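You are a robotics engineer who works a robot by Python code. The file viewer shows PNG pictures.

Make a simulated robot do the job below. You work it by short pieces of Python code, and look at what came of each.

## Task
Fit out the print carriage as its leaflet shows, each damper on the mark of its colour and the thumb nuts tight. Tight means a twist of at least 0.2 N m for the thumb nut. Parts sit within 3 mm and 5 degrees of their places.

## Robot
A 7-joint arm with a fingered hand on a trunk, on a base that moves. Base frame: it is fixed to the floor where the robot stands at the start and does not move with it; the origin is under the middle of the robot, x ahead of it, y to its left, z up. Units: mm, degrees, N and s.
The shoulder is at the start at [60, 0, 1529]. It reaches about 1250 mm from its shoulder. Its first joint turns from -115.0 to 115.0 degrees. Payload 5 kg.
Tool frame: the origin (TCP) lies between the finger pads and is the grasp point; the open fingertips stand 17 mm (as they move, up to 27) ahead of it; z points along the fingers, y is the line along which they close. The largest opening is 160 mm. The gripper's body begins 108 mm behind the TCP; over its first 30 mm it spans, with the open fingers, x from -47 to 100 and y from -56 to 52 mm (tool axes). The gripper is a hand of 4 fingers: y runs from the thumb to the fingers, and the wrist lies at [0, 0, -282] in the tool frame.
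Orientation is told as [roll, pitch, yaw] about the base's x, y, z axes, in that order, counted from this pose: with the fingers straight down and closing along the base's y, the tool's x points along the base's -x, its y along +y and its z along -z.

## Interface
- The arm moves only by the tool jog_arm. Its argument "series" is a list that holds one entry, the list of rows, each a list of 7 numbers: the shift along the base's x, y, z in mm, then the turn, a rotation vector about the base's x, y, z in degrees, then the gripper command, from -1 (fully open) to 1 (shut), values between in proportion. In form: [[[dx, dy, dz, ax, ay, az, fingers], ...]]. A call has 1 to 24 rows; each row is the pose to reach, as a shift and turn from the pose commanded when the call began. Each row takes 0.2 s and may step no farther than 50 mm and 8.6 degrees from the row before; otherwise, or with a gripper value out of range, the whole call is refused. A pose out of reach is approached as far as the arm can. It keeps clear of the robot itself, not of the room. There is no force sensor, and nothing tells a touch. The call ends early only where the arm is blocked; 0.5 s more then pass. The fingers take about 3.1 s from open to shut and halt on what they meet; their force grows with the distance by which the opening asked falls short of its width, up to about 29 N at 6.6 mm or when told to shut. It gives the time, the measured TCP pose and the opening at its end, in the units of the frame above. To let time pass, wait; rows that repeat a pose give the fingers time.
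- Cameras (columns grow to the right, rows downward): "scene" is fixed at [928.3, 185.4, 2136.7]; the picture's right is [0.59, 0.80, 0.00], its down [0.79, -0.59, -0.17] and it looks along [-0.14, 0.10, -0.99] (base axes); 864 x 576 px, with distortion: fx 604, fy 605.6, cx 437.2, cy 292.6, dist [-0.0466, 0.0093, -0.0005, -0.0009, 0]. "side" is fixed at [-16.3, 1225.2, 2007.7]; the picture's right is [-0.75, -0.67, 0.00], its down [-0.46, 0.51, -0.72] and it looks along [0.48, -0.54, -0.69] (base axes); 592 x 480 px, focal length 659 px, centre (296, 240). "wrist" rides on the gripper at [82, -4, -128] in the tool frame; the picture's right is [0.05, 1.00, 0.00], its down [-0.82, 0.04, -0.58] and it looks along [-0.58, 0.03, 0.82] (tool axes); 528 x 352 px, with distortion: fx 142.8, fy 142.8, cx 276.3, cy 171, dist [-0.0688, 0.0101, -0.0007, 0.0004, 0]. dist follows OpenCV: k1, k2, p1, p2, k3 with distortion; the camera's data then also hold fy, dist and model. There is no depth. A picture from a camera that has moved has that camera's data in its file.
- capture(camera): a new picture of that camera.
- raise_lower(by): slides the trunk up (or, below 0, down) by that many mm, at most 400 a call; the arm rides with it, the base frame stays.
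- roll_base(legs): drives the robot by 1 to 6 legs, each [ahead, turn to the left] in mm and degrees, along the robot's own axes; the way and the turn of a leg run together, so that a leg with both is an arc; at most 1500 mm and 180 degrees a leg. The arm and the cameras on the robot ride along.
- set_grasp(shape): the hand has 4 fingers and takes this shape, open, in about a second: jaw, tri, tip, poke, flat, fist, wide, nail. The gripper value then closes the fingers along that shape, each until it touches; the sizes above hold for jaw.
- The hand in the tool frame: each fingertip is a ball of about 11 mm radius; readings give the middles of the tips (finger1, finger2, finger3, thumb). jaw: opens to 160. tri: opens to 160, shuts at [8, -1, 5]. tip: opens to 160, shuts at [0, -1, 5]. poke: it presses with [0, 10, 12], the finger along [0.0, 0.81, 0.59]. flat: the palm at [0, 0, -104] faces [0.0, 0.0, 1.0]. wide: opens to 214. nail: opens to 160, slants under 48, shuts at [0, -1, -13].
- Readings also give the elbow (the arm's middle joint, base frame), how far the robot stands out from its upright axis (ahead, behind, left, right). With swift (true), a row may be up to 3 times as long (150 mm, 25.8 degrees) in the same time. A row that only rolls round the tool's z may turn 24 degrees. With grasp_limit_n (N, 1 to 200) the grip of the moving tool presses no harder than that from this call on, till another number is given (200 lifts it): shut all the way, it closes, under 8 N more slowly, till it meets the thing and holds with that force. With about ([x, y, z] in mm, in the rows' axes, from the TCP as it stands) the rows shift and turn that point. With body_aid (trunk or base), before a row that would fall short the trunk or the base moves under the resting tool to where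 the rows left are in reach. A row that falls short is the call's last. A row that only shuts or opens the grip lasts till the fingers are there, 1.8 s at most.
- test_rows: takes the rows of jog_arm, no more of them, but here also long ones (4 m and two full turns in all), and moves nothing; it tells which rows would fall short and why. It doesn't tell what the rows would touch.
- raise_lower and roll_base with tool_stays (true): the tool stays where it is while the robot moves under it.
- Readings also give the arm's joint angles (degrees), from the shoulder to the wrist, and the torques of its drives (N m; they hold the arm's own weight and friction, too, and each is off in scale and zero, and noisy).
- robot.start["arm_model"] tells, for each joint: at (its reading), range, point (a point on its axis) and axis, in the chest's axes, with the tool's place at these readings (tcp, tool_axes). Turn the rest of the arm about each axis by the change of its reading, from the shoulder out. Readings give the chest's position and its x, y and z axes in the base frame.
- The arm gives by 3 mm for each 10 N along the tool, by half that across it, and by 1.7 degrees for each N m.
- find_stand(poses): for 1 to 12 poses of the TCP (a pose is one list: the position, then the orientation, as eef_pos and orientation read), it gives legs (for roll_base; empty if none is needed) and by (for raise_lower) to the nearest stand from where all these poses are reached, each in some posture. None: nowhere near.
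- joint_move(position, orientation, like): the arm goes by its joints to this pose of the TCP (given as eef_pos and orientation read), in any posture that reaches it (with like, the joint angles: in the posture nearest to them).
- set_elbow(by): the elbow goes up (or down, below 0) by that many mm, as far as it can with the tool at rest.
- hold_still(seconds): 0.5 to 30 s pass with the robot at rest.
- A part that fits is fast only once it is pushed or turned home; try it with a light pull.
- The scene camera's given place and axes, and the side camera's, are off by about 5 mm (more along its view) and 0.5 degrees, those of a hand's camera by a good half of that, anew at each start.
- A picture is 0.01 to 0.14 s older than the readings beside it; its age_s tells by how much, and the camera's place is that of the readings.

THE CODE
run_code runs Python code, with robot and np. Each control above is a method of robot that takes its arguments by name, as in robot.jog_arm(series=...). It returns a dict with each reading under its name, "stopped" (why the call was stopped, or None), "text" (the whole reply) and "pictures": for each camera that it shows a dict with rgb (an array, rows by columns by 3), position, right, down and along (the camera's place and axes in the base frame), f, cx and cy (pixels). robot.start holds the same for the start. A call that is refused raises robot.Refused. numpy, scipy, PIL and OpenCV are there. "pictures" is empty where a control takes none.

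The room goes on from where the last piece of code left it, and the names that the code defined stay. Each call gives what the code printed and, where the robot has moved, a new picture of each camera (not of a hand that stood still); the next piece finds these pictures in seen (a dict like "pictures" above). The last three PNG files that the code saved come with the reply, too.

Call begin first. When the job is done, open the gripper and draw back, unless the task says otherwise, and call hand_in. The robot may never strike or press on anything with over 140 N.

Request:
begin()

```text
The code runs in /workdir/runs/start0.
t: 0.0
eef_pos: [552.8, -250.2, 1148.6]
orientation: [-0.1, 0.0, 0.0]
gripper_width: 160.0
shape: jaw
fingertips: [[30.1, 90.1, 7.0], [-0.3, 90.2, 7.5], [-29.6, 89.7, 6.7], [0.4, -91.6, 3.4]]
joint angles: [31.3, 44.1, 5.3, 119.2, -12.5, 17.2, -105.6]
joint torques: [-1.02, -38.28, 1.59, -6.53, 0.06, -0.42, 0.25]
elbow: [383.1, -195.2, 1858.1]
trunk travel left (down, up): [-884.0, 106.0]
robot x, y, heading: [-1.4, -0.2, -0.2]
stands out: [614.0, 310.0, 350.0, 358.0]
chest position: [-0.5, 0.3, 1529.0]
chest axes: [[1.0, 0.0, -0.0001], [0.0, 1.0, 0.0], [0.0001, 0.0, 1.0]]
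at 0 s; pictures: scene, wrist, side
```

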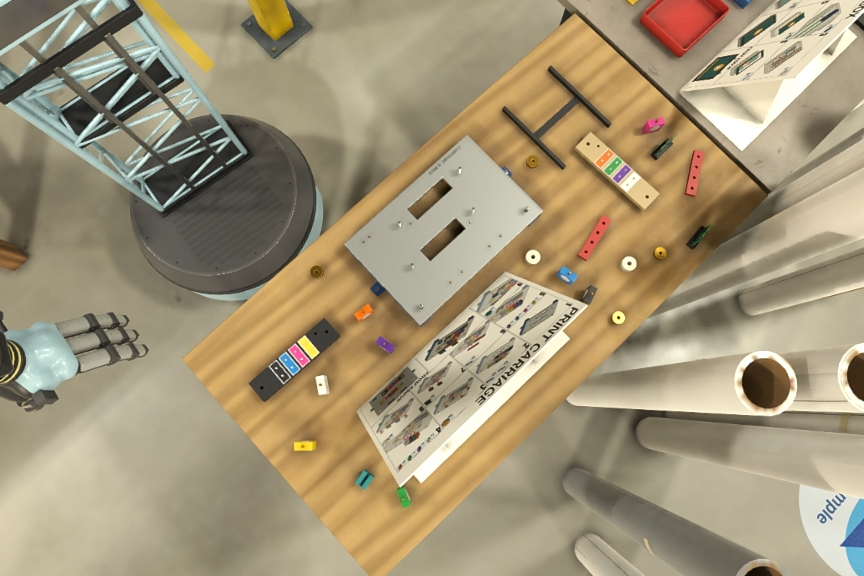

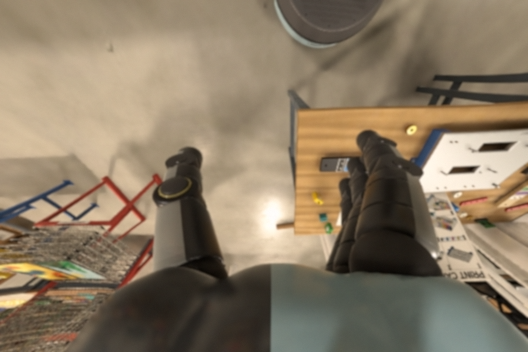

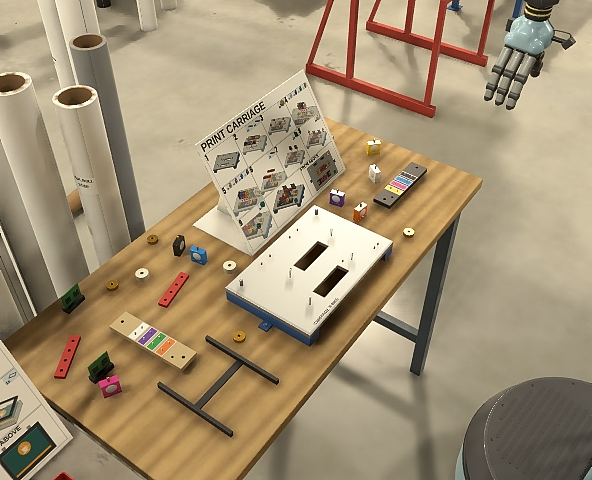

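```python
import numpy as np, cv2, json
from PIL import Image
s=robot.start
for k,v in s.items():
    if k not in('pictures',): print(k, v if k!='text' else '')
for k,p in s['pictures'].items():
    print(k,{a:(b if a!='rgb' else b.shape) for a,b in p.items()})
def crop(p,x0,y0,x1,y1,z,name):
    im=p['rgb'] if isinstance(p,dict) else p
    c=cv2.resize(np.ascontiguousarray(im[y0:y1,x0:x1]),None,fx=z,fy=z,interpolation=cv2.INTER_CUBIC)
    Image.fromarray(c).save(name)
crop(s['pictures']['side'],180,60,360,260,6,'a.png')
crop(s['pictures']['scene'],340,260,600,500,5,'b.png')
crop(s['pictures']['scene'],440,40,740,340,4,'c.png')
```

```text
stopped None
text 
t 0.0
eef_pos [552.8, -250.2, 1148.6]
orientation [-0.1, 0.0, 0.0]
gripper_width 160.0
shape jaw
fingertips [[30.1, 90.1, 7.0], [-0.3, 90.2, 7.5], [-29.6, 89.7, 6.7], [0.4, -91.6, 3.4]]
joint angles [31.3, 44.1, 5.3, 119.2, -12.5, 17.2, -105.6]
joint torques [-1.02, -38.28, 1.59, -6.53, 0.06, -0.42, 0.25]
elbow [383.1, -195.2, 1858.1]
trunk travel left (down, up) [-884.0, 106.0]
robot x, y, heading [-1.4, -0.2, -0.2]
stands out [614.0, 310.0, 350.0, 358.0]
chest position [-0.5, 0.3, 1529.0]
chest axes [[1.0, 0.0, -0.0001], [0.0, 1.0, 0.0], [0.0001, 0.0, 1.0]]
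arm_model {'at': [31.34, 44.14, 5.25, 119.17, -12.46, 17.19, -105.64], 'range': [[-112.0, 112.0], [-18.0, 155.0], [-147.0, 147.0], [2.0, 147.0], [-164.0, 164.0], [-115.0, 115.0], [-172.0, 172.0]], 'point': [[59.9, 0.1, -99.9], [59.9, 0.1, 0.1], [148.9, -54.2, 107.6], [385.2, -193.4, 328.4], [463.5, -225.0, 200.0], [552.7, -250.0, -99.3], [552.7, -250.0, -169.3]], 'axis': [[0.0001, 0.0, -1.0], [0.5201, 0.8541, 0.0], [0.5947, -0.3622, 0.7177], [0.4618, 0.8847, 0.0638], [0.2847, -0.0798, -0.9553], [0.2696, 0.963, 0.0], [0.0001, -0.0001, -1.0]], 'slides': [False, False, False, False, False, False, False], 'tcp': [552.7, -250.0, -381.0], 'tool_axes': [[-1.0, 0.0, -0.0001], [0.0, 1.0, -0.0001], [0.0001, -0.0001, -1.0]]}
scene {'position': array([ 928.3,  185.4, 2136.7]), 'right': array([0.5936, 0.8048, 0.    ]), 'down': array([ 0.7933, -0.5851, -0.1684]), 'along': array([-0.1355,  0.1   , -0.9857]), 'f': 604.0, 'cx': 437.2, 'cy': 292.6, 'fy': 605.6, 'dist': array([-0.0466,  0.0093, -0.0005, -0.0009,  0.    ]), 'model': 'radial', 'age_s': 0.111, 'rgb': (576, 864, 3)}
wrist {'position': array([ 471.5, -254.3, 1275.9]), 'right': array([-5.150e-02,  9.987e-01, -5.000e-04]), 'down': array([0.8159, 0.0423, 0.5767]), 'along': array([ 0.576 ,  0.0294, -0.817 ]), 'f': 142.8, 'cx': 276.3, 'cy': 171.0, 'fy': 142.8, 'dist': array([-0.0688,  0.0101, -0.0007,  0.0004,  0.    ]), 'model': 'radial', 'age_s': 0.03, 'rgb': (352, 528, 3)}
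side {'position': array([ -16.3, 1225.2, 2007.7]), 'right': array([-0.7453, -0.6667,  0.    ]), 'down': array([-0.4601,  0.5143, -0.7238]), 'along': array([ 0.4825, -0.5394, -0.69  ]), 'f': 659.4, 'cx': 296.0, 'cy': 240.0, 'age_s': 0.121, 'rgb': (480, 592, 3)}
at 0 s; pictures: a.png, b.png, c.png
```

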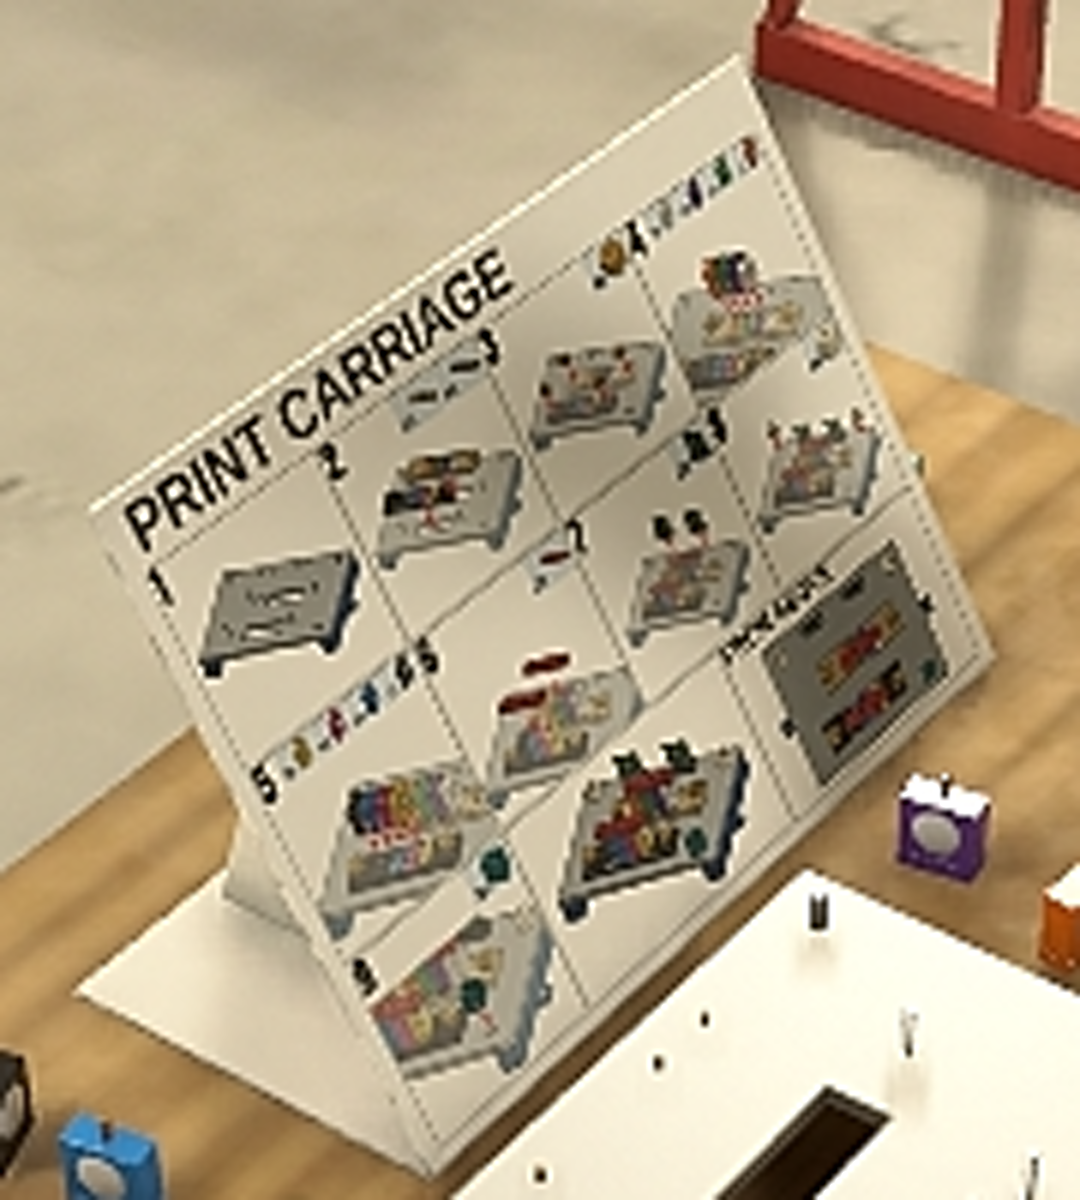

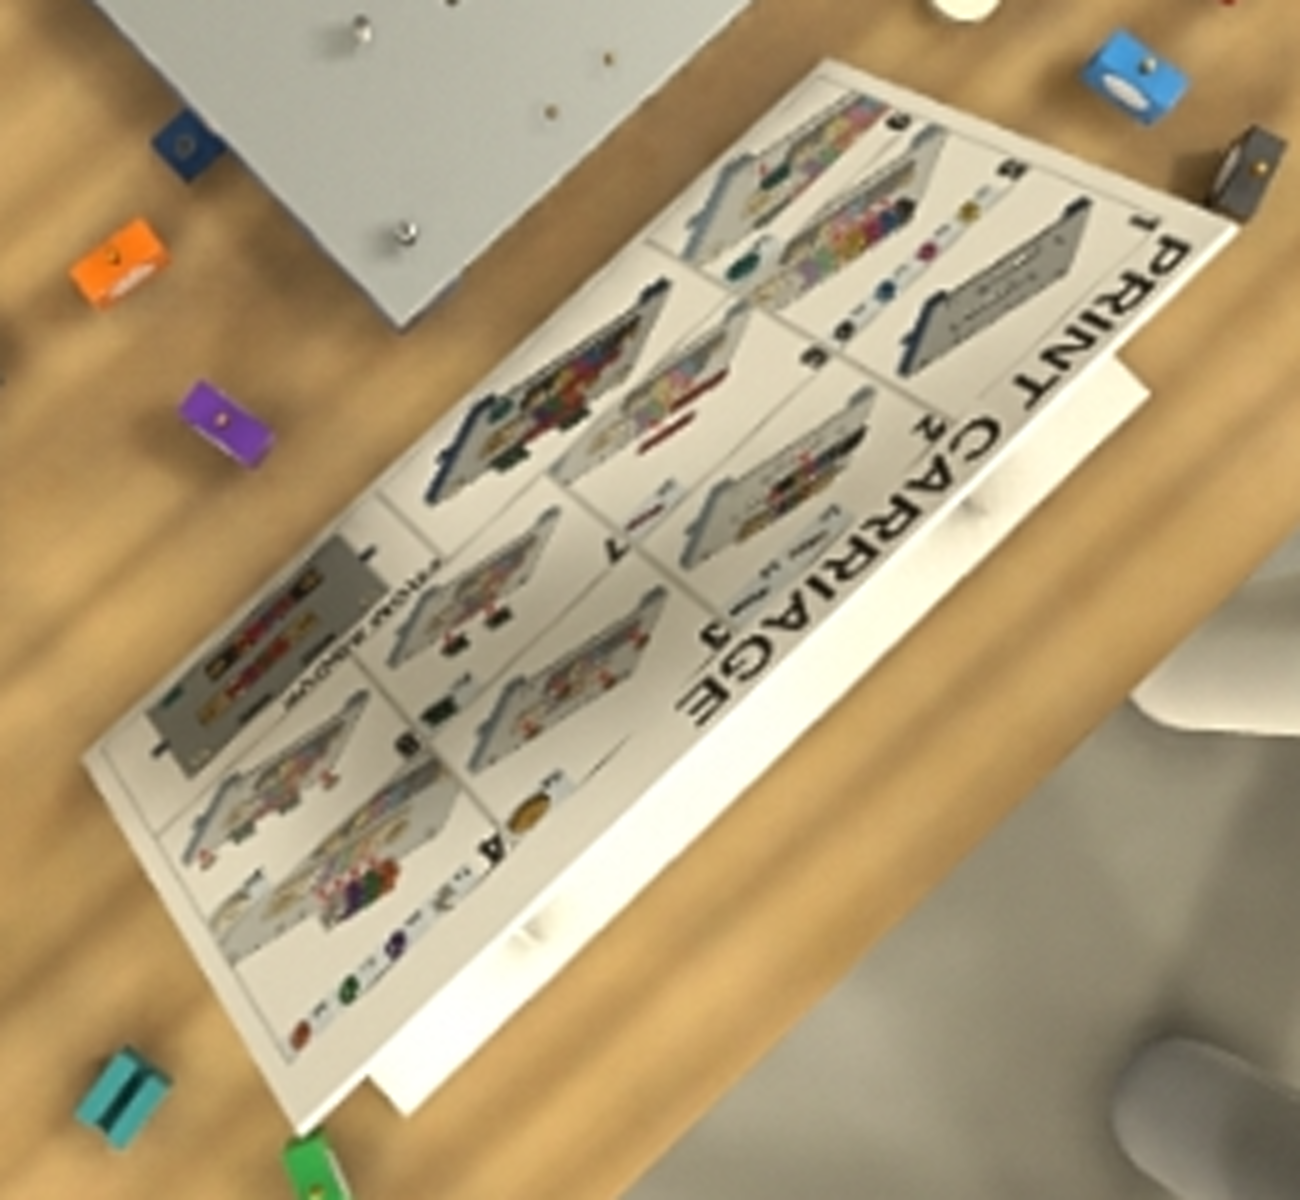

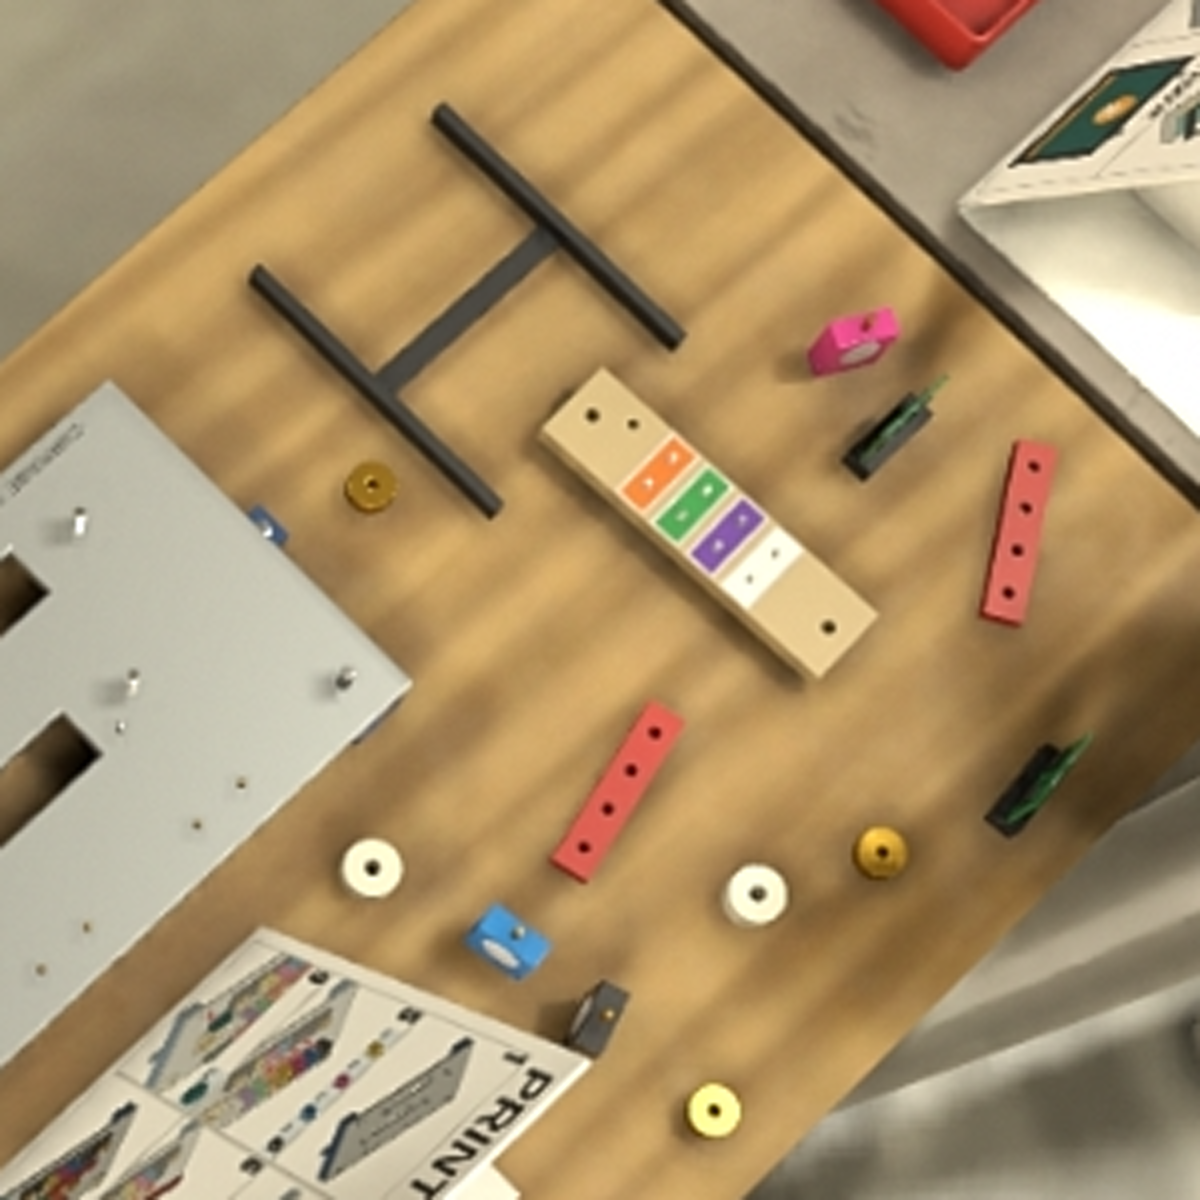

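```python
import time
from scipy.spatial.transform import Rotation as Rot
from scipy.optimize import least_squares
np.set_printoptions(precision=1,suppress=True,linewidth=160)
def Kof(p): return np.array([[p['f'],0,p['cx']],[0,p.get('fy',p['f']),p['cy']],[0,0,1.]])
def Dof(p): return np.array(p.get('dist',np.zeros(5)),float)
def Rof(p):
    R=np.array([p['right'],p['down'],p['along']],float)
    u,_,vt=np.linalg.svd(R); return u@vt
def proj(p,X):
    X=np.atleast_2d(np.array(X,float)); c=(X-p['position'])@Rof(p).T
    x=c[:,0]/c[:,2]; y=c[:,1]/c[:,2]; k1,k2,p1,p2,k3=Dof(p); r2=x*x+y*y
    g=1+k1*r2+k2*r2*r2+k3*r2**3
    xd=x*g+2*p1*x*y+p2*(r2+2*x*x); yd=y*g+p1*(r2+2*y*y)+2*p2*x*y
    K=Kof(p); return np.stack([K[0,0]*xd+K[0,2],K[1,1]*yd+K[1,2]],1)
def ray(p,uv):
    uv=np.array(uv,float).reshape(-1,1,2)
    n=cv2.undistortPointsIter(uv,Kof(p),Dof(p),None,None,(cv2.TERM_CRITERIA_COUNT|cv2.TERM_CRITERIA_EPS,100,1e-9)).reshape(-1,2)
    d=np.c_[n,np.ones(len(n))]@Rof(p); return d/np.linalg.norm(d,axis=1,keepdims=True)
def onz(p,uv,z):
    d=ray(p,uv); t=(z-p['position'][2])/d[:,2]; r=p['position']+d*t[:,None]
    return r[0] if len(r)==1 else r
def tri(obs):
    A=np.zeros((3,3));b=np.zeros(3)
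    for p,uv in obs:
        d=ray(p,uv)[0]; M=np.eye(3)-np.outer(d,d); A+=M; b+=M@p['position']
    X=np.linalg.solve(A,b)
    return X,[np.round(proj(p,X)[0]-uv,1).tolist() for p,uv in obs]
S0=s['pictures']['scene']; D0=s['pictures']['side']; W0=s['pictures']['wrist']
pairs={'plate1':((467,135),(316,335)),'plate2':((542.5,210.5),(227,288)),'plate3':((420,325),(314,205)),'plate4':((345,244),(393,242)),
'tablecorner':((182,359),(483,181)),'leafTL':((587.5,305),(194.5,145)),'leafTR':((400.5,486),(303,69.5)),'leafBL':((505,272),(251.5,255.5)),'leafBR':((357,412),(345.5,170)),
'pulley1':((533,257),(229.5,266)),'pulley2':((629,263.5),(142,273)),'nutA':((532.7,161.3),(239.5,336)),'nutB':((317,271),(409,232)),'nutC':((660,253),(112,284.5)),'nutD':((618.5,317.5),(153,239))}
for k,(a,b) in pairs.items(): print(k,*tri([(S0,a),(D0,b)]))
crop(D0,200,180,430,360,5,'a.png'); crop(D0,40,210,300,450,5,'b.png'); crop(S0,230,230,450,520,4,'c.png')
```

```text
plate1 [523.1 562.1 921.3] [[-0.6, -0.1], [-0.7, 0.0]]
plate2 [753.5 591.3 920.5] [[1.0, 0.1], [0.9, 0.1]]
plate3 [795.9 243.7 916.9] [[1.6, 0.3], [1.3, -0.1]]
plate4 [567.4 218.2 915.4] [[1.9, 0.5], [1.7, -0.2]]
tablecorner [ 552.4 -199.9  862.8] [[3.1, 0.7], [2.3, -0.7]]
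leafTL [ 957.7  474.7 1147.5] [[0.3, 0.0], [0.2, 0.0]]
leafTR [1007.5   53.9 1140.6] [[-0.3, -0.1], [-0.2, 0.0]]
leafBL [809.  456.9 885.4] [[2.0, 0.3], [1.8, 0.1]]
leafBR [858.9  35.3 876.8] [[1.2, 0.3], [0.9, -0.1]]
pulley1 [818.5 522.  892.6] [[1.5, 0.2], [1.3, 0.1]]
pulley2 [950.2 676.1 896.8] [[1.4, 0.1], [1.2, 0.2]]
nutA [651.3 652.7 894.9] [[1.8, 0.3], [1.9, 0.1]]
nutB [572.7 138.  889.3] [[2.1, 0.5], [1.8, -0.3]]
nutC [972.2 744.5 896.8] [[1.5, 0.1], [1.4, 0.2]]
nutD [1024.8  585.1  894.2] [[0.6, 0.1], [0.5, 0.1]]
at 0 s; pictures: a.png, b.png, c.png
```

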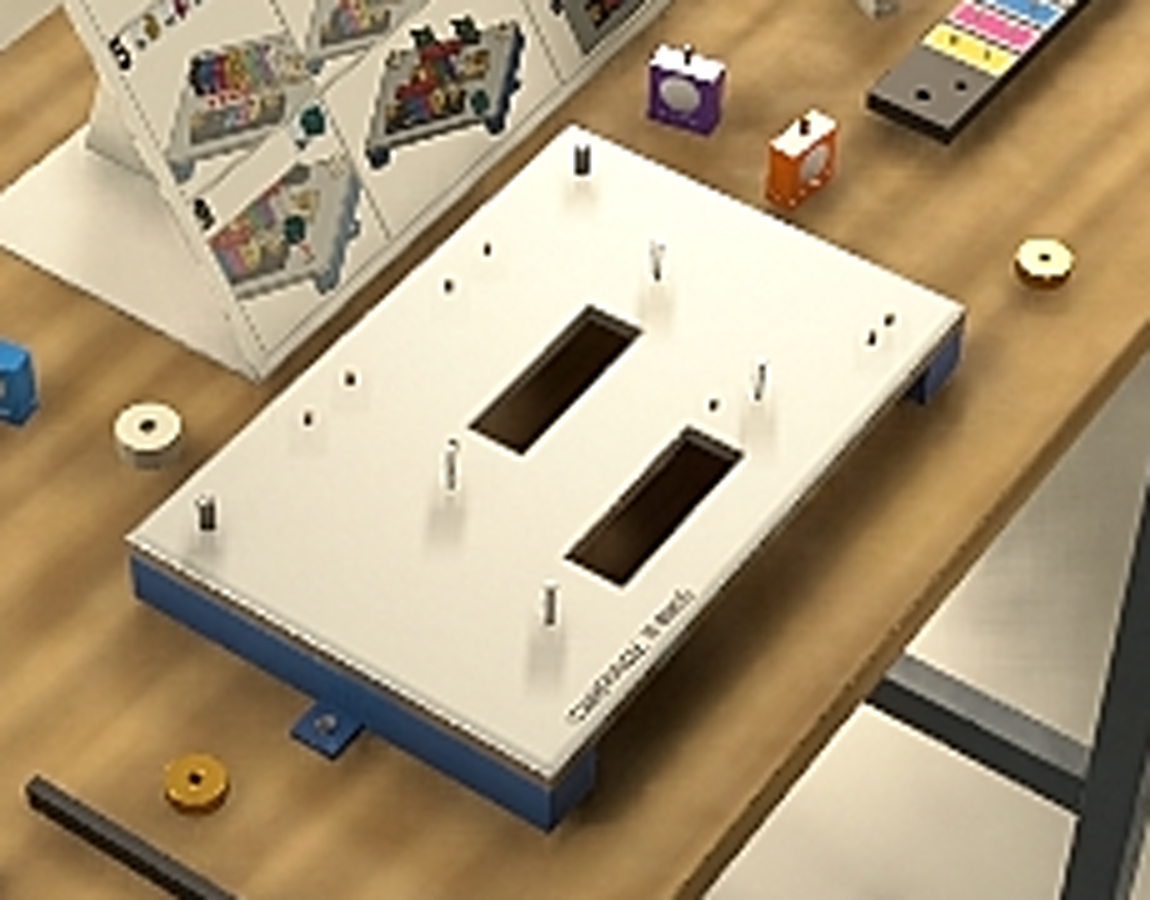

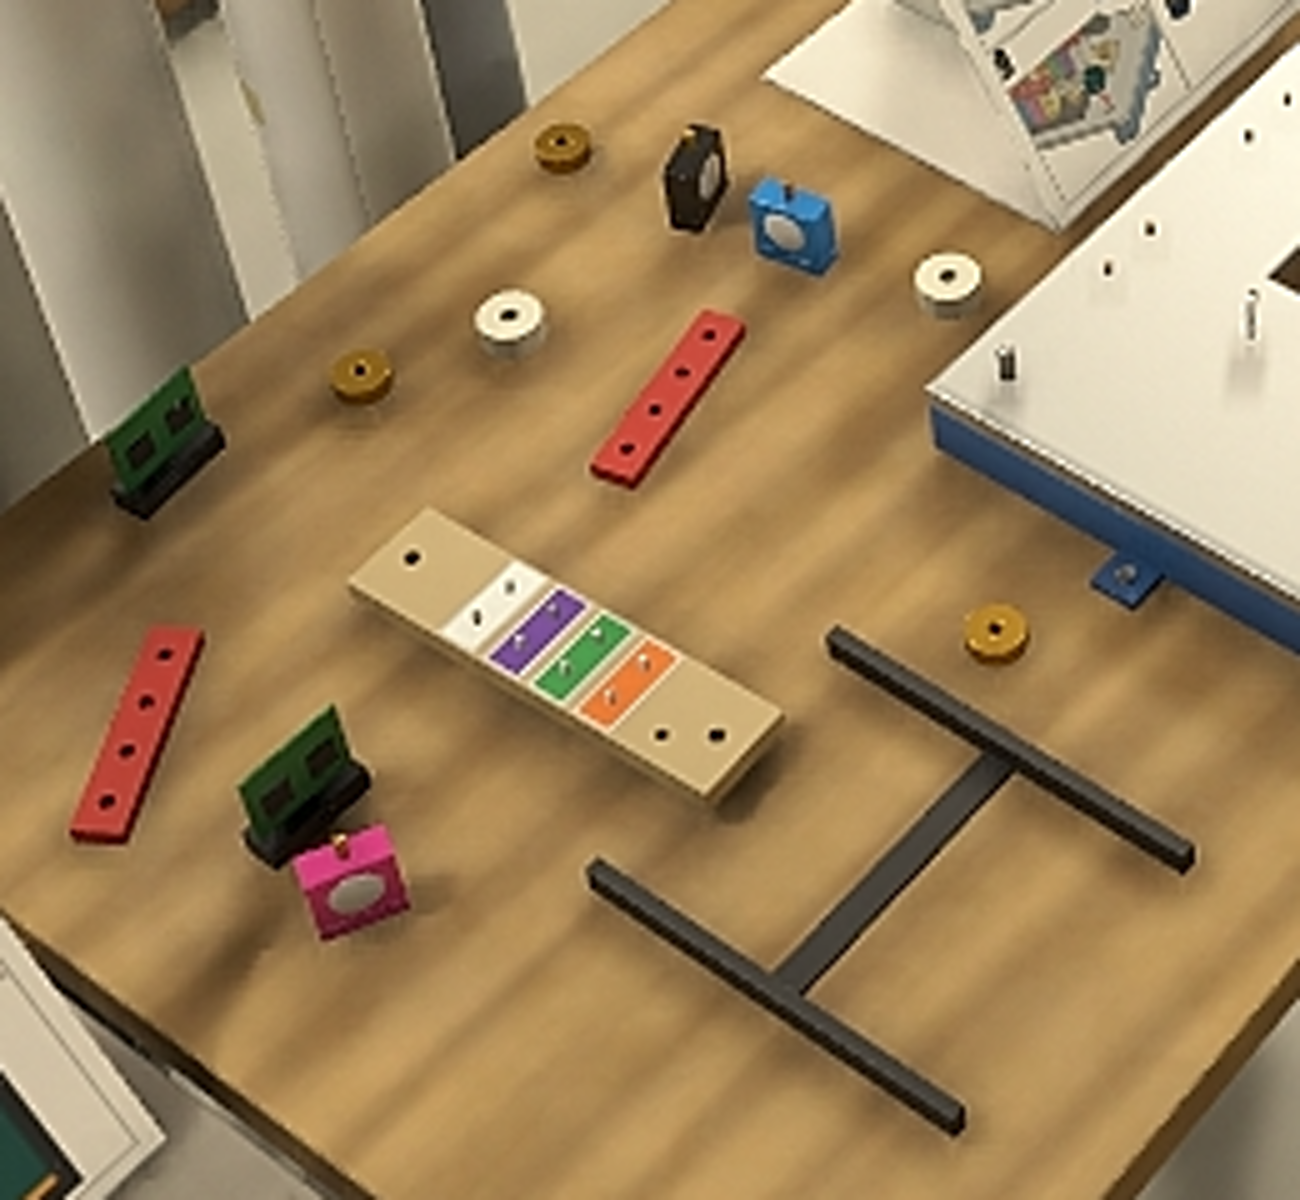

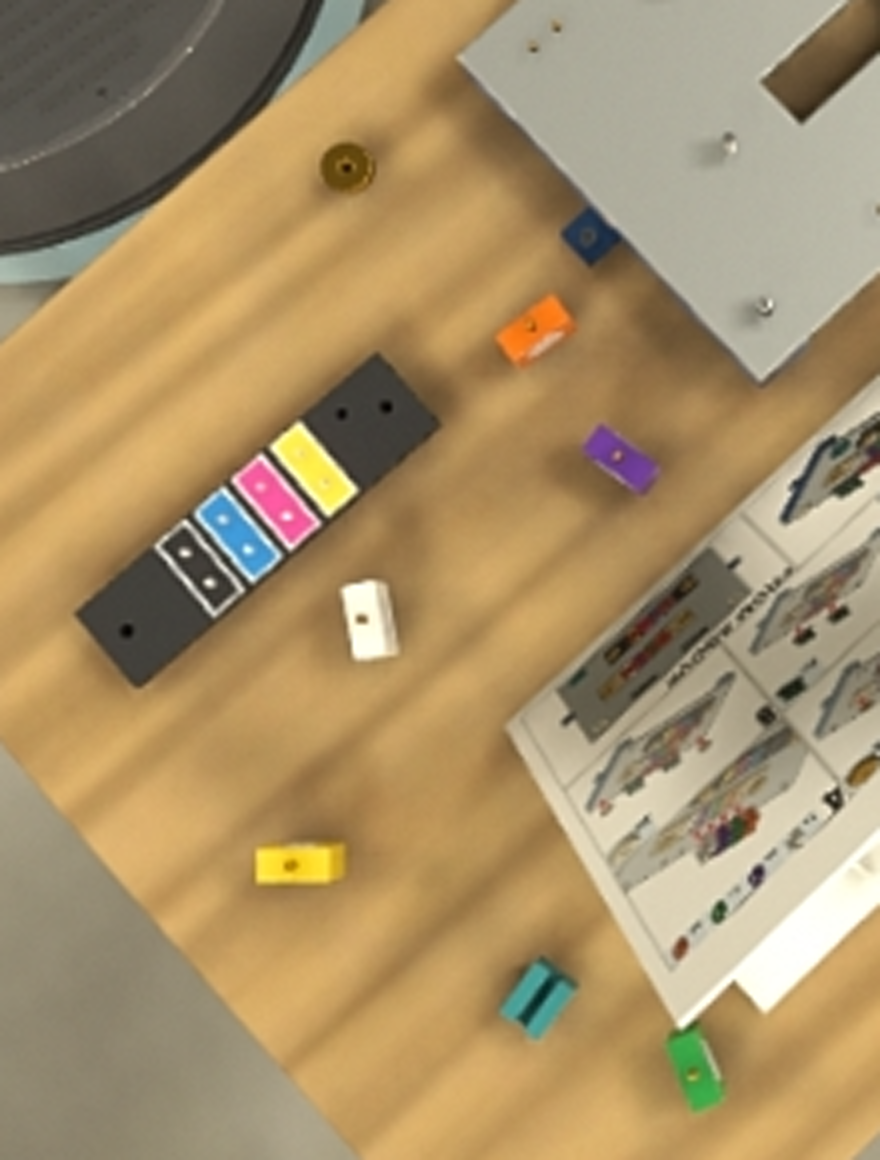

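```python
for k,uv in {'bollard':(277,30),'b2':(314,28),'b3':(275,58),'b4':(241,24),'baseR':(323,212),'baseB':(228,298),'wood':(25,260)}.items(): print(k,onz(S0,uv,0))
for k,uv in {'t1':(182,359),'t2':(576,14),'t3':(770,193),'t4':(372,575),'leaf2':(681,90),'leaf2b':(738,150)}.items(): print(k,onz(S0,uv,878))
P={'yellow':(304,446),'white':(322,385),'orange':(363,312),'purple':(385,344),'green':(403,497),'teal':(365,479),'blue':(567,274),'black':(590,294),'pink':(654,125),'board1':(663,147),'board2':(699,237),'strap1':(594,238),'strap2':(694,173),'headT':(617,171),'headK':(295,360),'H':(557,117)}
for k,uv in P.items(): print(k,onz(S0,uv,895))
for k,uv in {'tube1':(765,382),'tube2':(868,374)}.items(): print(k,ray(S0,uv))
print(tri([(S0,(765,382)),(D0,(76,96))]))
print(tri([(S0,(868,374)),(D0,(10,81))]))
poses=[[x,y,900,0,0,0] for x,y in [(660,-110),(970,-30),(1025,585),(1000,850),(880,900),(560,240),(540,560),(570,138)]]
print(robot.find_stand(poses=poses)['text'])
```

```text
bollard [-576.2  515.3    0. ]
b2 [-496.   636.6    0. ]
b3 [-480.1  442.6    0. ]
b4 [-684.   415.9    0. ]
baseR [143.7 242.1   0. ]
baseB [ 203.5 -215.7    0. ]
wood [-366.1 -750.3    0. ]
t1 [ 551.7 -199.8  878. ]
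t2 [419.8 961.8 878. ]
t3 [1013.1 1037.6  878. ]
t4 [1133.8 -126.   878. ]
leaf2 [ 709.6 1035.8  878. ]
leaf2b [ 895.3 1046.1  878. ]
yellow [849.8 -89.  895. ]
white [771.6   9.4 895. ]
orange [699.  163.2 895. ]
purple [780.  161.4 895. ]
green [1047.4   13.5  895. ]
teal [974.6 -27.2 895. ]
blue [887.8 554.4 895. ]
black [949.8 566.9 895. ]
pink [740.6 920.  895. ]
board1 [791.8 902.7 895. ]
board2 [993.5 833.7 895. ]
strap1 [861.1 649.5 895. ]
strap2 [878.  919.2 895. ]
headT [774.5 784.7 895. ]
headK [697.1  -6.6 895. ]
H [599.1 757.1 895. ]
tube1 [[ 0.3  0.4 -0.9]]
tube2 [[ 0.3  0.5 -0.8]]
(array([1207.2,  594.9, 1226.2]), [[-1.0, -0.1], [-0.6, -0.2]])
(array([1273.2,  699.2, 1283.1]), [[-0.5, -0.0], [-0.3, -0.1]])
legs: [[0.0, 39.8], [585.8, 0.0], [0.0, -39.8]]
by: 0.0
at 0 s; pictures: scene, wrist, side
```

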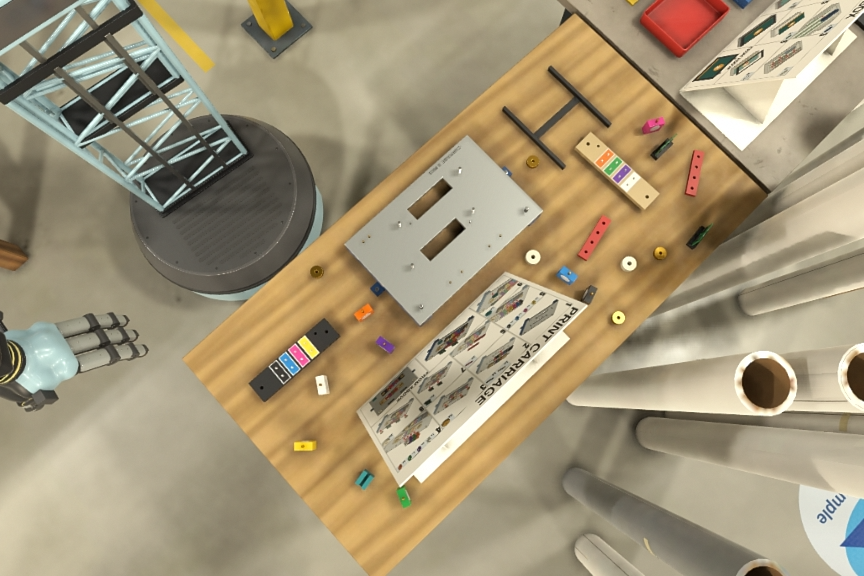

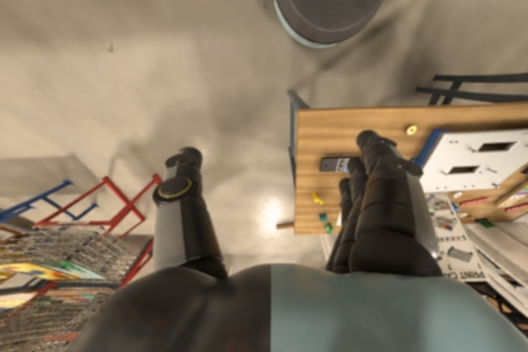

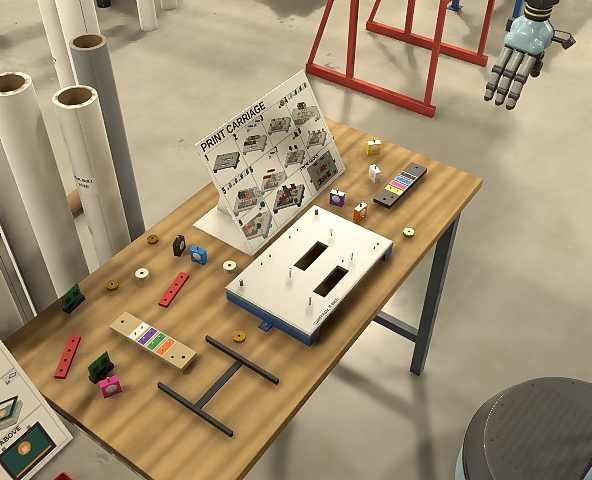

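```python
R0=np.diag([-1.,1,-1])
def Rrpy(o): return Rot.from_euler('xyz',o,degrees=True).as_matrix()@R0
def rpy(R): return Rot.from_matrix(R@R0).as_euler('xyz',degrees=True)
class St: pass
st=St(); st.r=s; st.g=-1.0
def upd(r):
    st.r=r
    if r.get('stopped'): print('STOPPED:',r['stopped'])
    return r
def pos(): return np.array(st.r['eef_pos'],float)
def ori(): return Rrpy(st.r['orientation'])
def rep(tag=''):
    r=st.r; print(tag,'t',r['t'],'pos',r['eef_pos'],'ori',r['orientation'],'w',r['gripper_width'],'q',r['joint angles'])
def jog(rows,**kw):
    rows=[[float(x) for x in r] for r in rows]; st.g=rows[-1][6]
    return upd(robot.jog_arm(series=[rows],**kw))
def rel(d=(0,0,0),rv=(0,0,0),g=None,step=40,astep=8,hold=0,**kw):
    d=np.array(d,float); rv=np.array(rv,float); g=st.g if g is None else g
    n=max(1,int(np.ceil(max(np.linalg.norm(d)/step,np.linalg.norm(rv)/astep)-1e-9)))
    i=0
    while i<n:
        m=min(24-hold,n-i)
        rows=[list(d*(k+1)/n)+list(rv*(k+1)/n)+[g] for k in range(m)]
        i+=m
        if i>=n: rows+= [rows[-1]]*hold
        r=jog(rows,**kw)
        if r.get('stopped'): return r
    return r
def goto(p=None,R=None,g=None,step=40,astep=8,fix=0,**kw):
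    p=pos() if p is None else np.array(p,float); R=ori() if R is None else R
    if np.shape(R)==(3,): R=Rrpy(R)
    for k in range(1+fix):
        d=p-pos(); rv=Rot.from_matrix(R@ori().T).as_rotvec(degrees=True)
        if k and np.linalg.norm(d)<0.35 and np.linalg.norm(rv)<0.2: break
        r=rel(d,rv,g,step,astep,**kw)
        if r.get('stopped'): break
    return st.r
def cap(c='wrist'):
    r=robot.capture(camera=c); p=r['pictures'][c]
    if 'eef_pos' in r: st.r=r
    p['tcp']=pos(); p['R']=ori(); p['r']={k:v for k,v in st.r.items() if k not in('pictures','text')}
    return p
r=rel((-40,60,100)); rep()
r=upd(robot.roll_base(legs=[[0,68.5],[408,0],[0,-61.5]])); print(r['text'])
```

```text
t 1.4 pos [513.4, -190.7, 1248.6] ori [-0.2, -0.1, 0.0] w 160.0 q [29.6, 29.6, 8.0, 129.3, -11.0, 21.6, -102.4]
t: 9.7
eef_pos: [679.6, 236.5, 1248.9]
orientation: [0.1, 0.0, 6.2]
gripper_width: 160.0
shape: jaw
fingertips: [[29.5, 90.4, 6.4], [0.2, 90.1, 5.6], [-30.3, 90.4, 6.8], [0.4, -91.6, 3.4]]
joint angles: [30.0, 29.7, 8.3, 129.1, -10.9, 21.8, -102.7]
joint torques: [-2.61, -32.1, 1.8, -7.8, 0.0, -0.35, 0.32]
elbow: [469.4, 267.4, 1942.5]
trunk travel left (down, up): [-884.0, 106.0]
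robot x, y, heading: [147.8, 370.2, 6.2]
stands out: [574.0, 310.0, 350.0, 350.0]
chest position: [148.0, 370.4, 1529.7]
chest axes: [[0.9942, 0.1078, 0.0], [-0.1078, 0.9942, 0.0003], [0.0001, -0.0003, 1.0]]
at 10 s; pictures: scene, wrist, side
```

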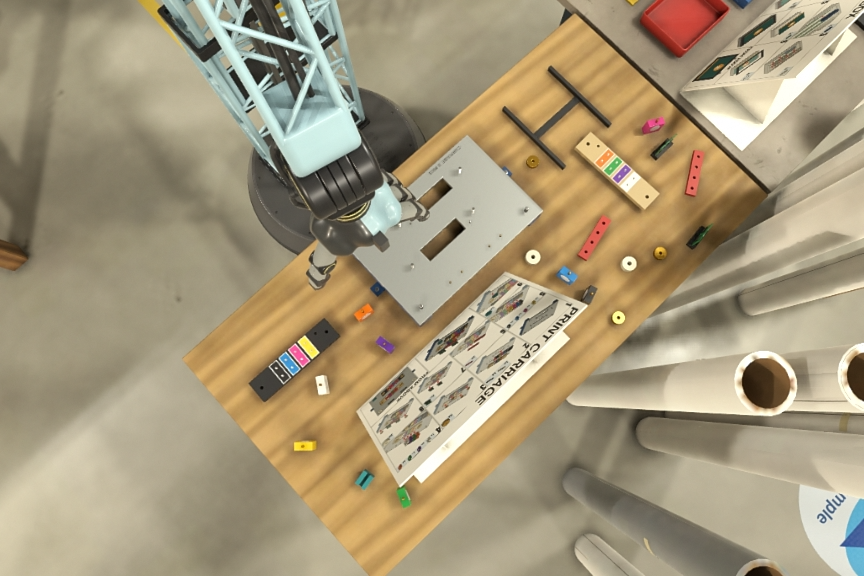

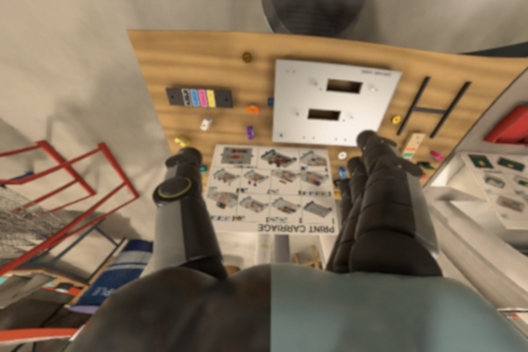

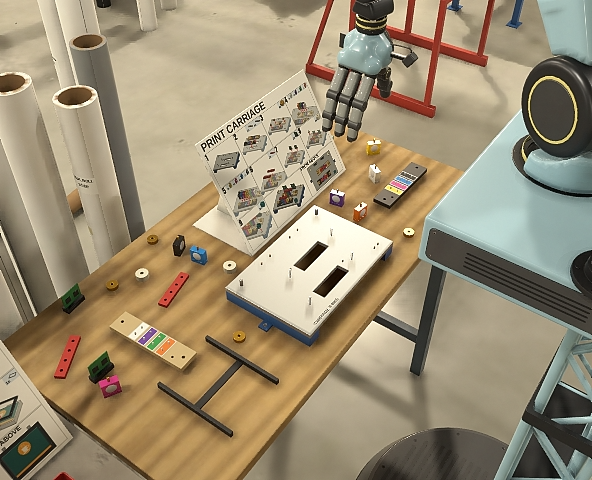

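```python
LBL=np.array([809,457,885.]);LBR=np.array([858.9,35.3,877]);LTL=np.array([957.7,474.7,1147.5]);LTR=np.array([1007.5,53.9,1140.6])
lu=(LBR-LBL+LTR-LTL);lu[2]=0;lu/=np.linalg.norm(lu); lv=(LTL-LBL+LTR-LBR);lv-=lu*(lv@lu);lv/=np.linalg.norm(lv); ln=np.cross(lu,lv)
LO=(LBL+LBR)/2-lu*212
print(lu*100,lv*100,ln*100,LO)
Rleaf=np.stack([-lv,np.cross(-ln,-lv),-ln],1); print(np.linalg.det(Rleaf),rpy(Rleaf))
upd(robot.set_grasp(shape='wide')); st.g=-1
def leafpose(u,v,off): return LO+lu*u+lv*(v+82)+ln*off
goto(leafpose(212,135,70)+[0,0,60],Rleaf); rep()
goto(leafpose(212,135,70),Rleaf); rep()
p=cap()
def rect(p,O,U,V,u0,u1,v0,v1,z,interp=cv2.INTER_CUBIC):
    uu,vv=np.meshgrid(np.arange(u0,u1,1/z),np.arange(v1,v0,-1/z))
    X=O+uu.reshape(-1,1)*U+vv.reshape(-1,1)*V
    q=proj(p,X).reshape(uu.shape+(2,)).astype(np.float32)
    return cv2.remap(p['rgb'],q[...,0],q[...,1],interp)
def save(im,n): Image.fromarray(np.clip(im,0,255).astype(np.uint8)).save(n)
save(rect(p,LO,lu,lv,-20,444,-20,324,2.5),'a.png')
```

```text
[ 11.8 -99.3   0. ] [49.1  5.8 86.9] [-86.3 -10.2  49.5] [809.  456.7 881. ]
1.0000000000000004 [  0.  -60.3   6.7]
 t 12.8 pos [879.6, 251.4, 1164.2] ori [0.6, -60.0, 6.2] w 212.6 q [45.2, 59.5, 20.0, 126.6, -23.7, -55.6, -110.0]
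 t 13.6 pos [880.6, 249.3, 1105.4] ori [-0.3, -60.7, 6.9] w 212.6 q [44.7, 67.2, 18.7, 122.4, -25.1, -59.0, -112.2]
at 14 s; pictures: scene, wrist, side, a.png
```

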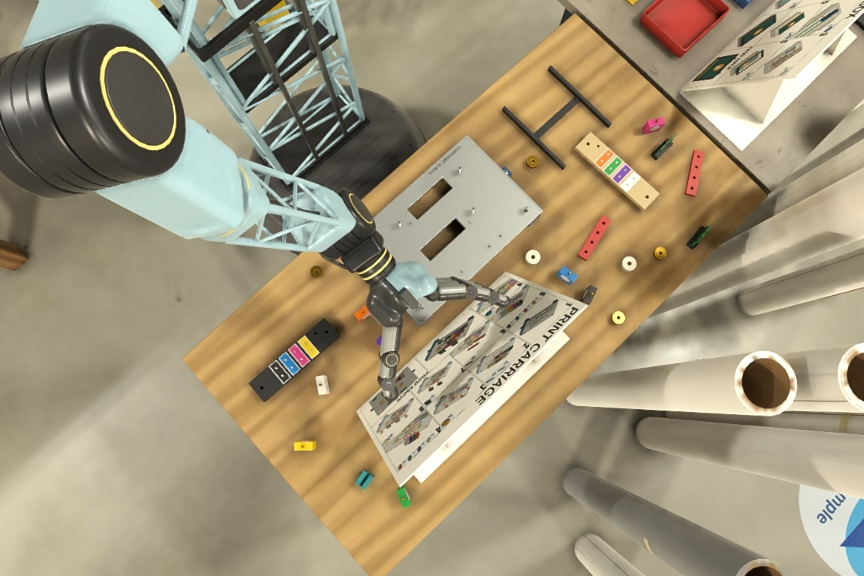

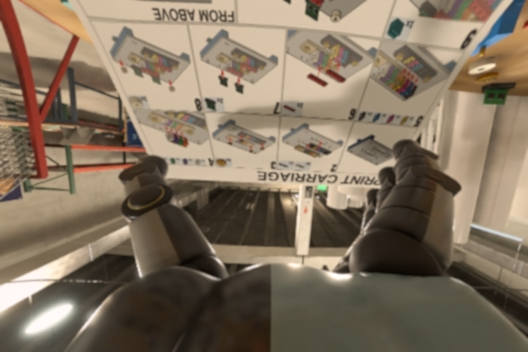

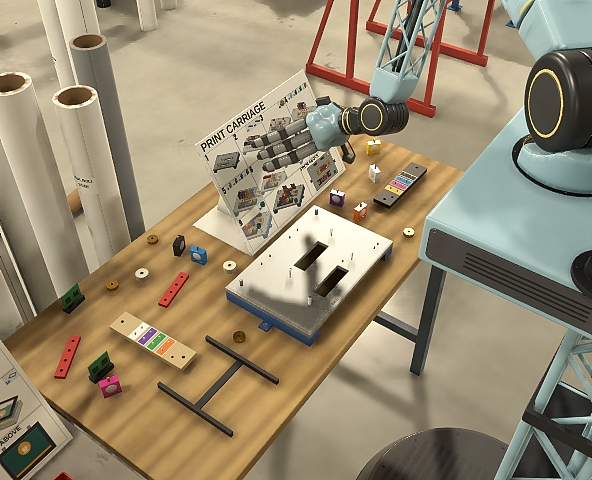

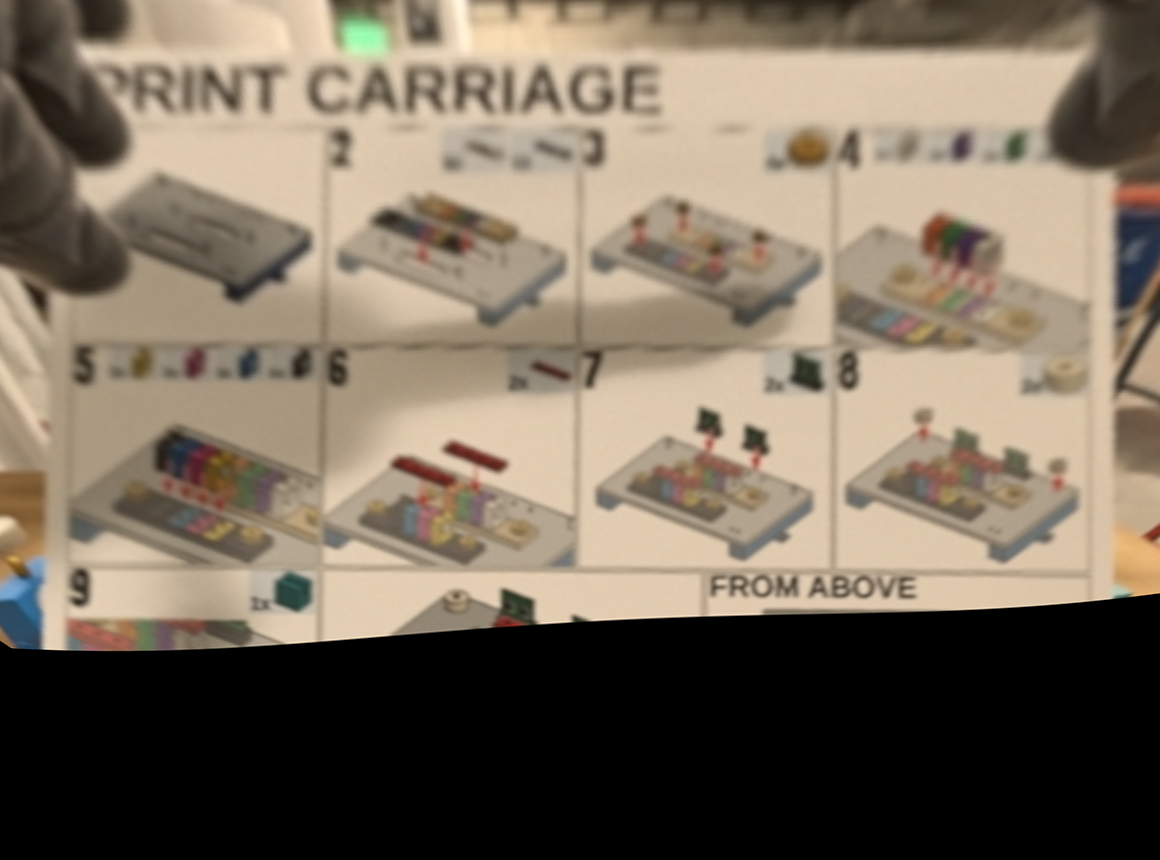

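```python
LP={}
for key,(u,v) in {'5':(70,108),'6':(162,108),'7':(263,108),'8':(355,108),'4':(355,198),'3':(263,198),'2':(162,198),'9':(70,35),'F':(185,30),'A':(335,30)}.items():
    if key=='9': goto(leafpose(70,108,30),Rleaf)
    goto(leafpose(u,v,20),Rleaf); LP[key]=cap()
    if st.r.get('stopped'): break
rep()
goto(leafpose(335,100,80),Rleaf)
def sharp(im,s=3,a=1.0):
    im=im.astype(np.float32); return im+a*(im-cv2.GaussianBlur(im,(0,0),s))
def R_(k,u0,u1,v0,v1,z): return sharp(rect(LP[k],LO,lu,lv,u0,u1,v0,v1,z),z*0.9,1.2)*1.15
save(np.hstack([R_('9',5,110,5,105,4),R_('F',105,265,5,105,4)]),'a.png')
save(R_('A',260,420,5,105,7),'b.png')
save(np.vstack([np.hstack([R_('4',312,417,185,278,6),R_('5',5,110,97,190,6)]),np.hstack([R_('7',210,315,97,190,6),R_('6',107,212,97,190,6)])]),'c.png')
```

```text
t 27.5 pos [884.5, 130.6, 986.6] ori [-0.3, -60.5, 6.6] w 212.6 q [45.3, 79.3, 6.9, 104.7, -39.4, -59.0, -99.0]
at 29 s; pictures: scene, wrist, side, a.png, b.png, c.png
```

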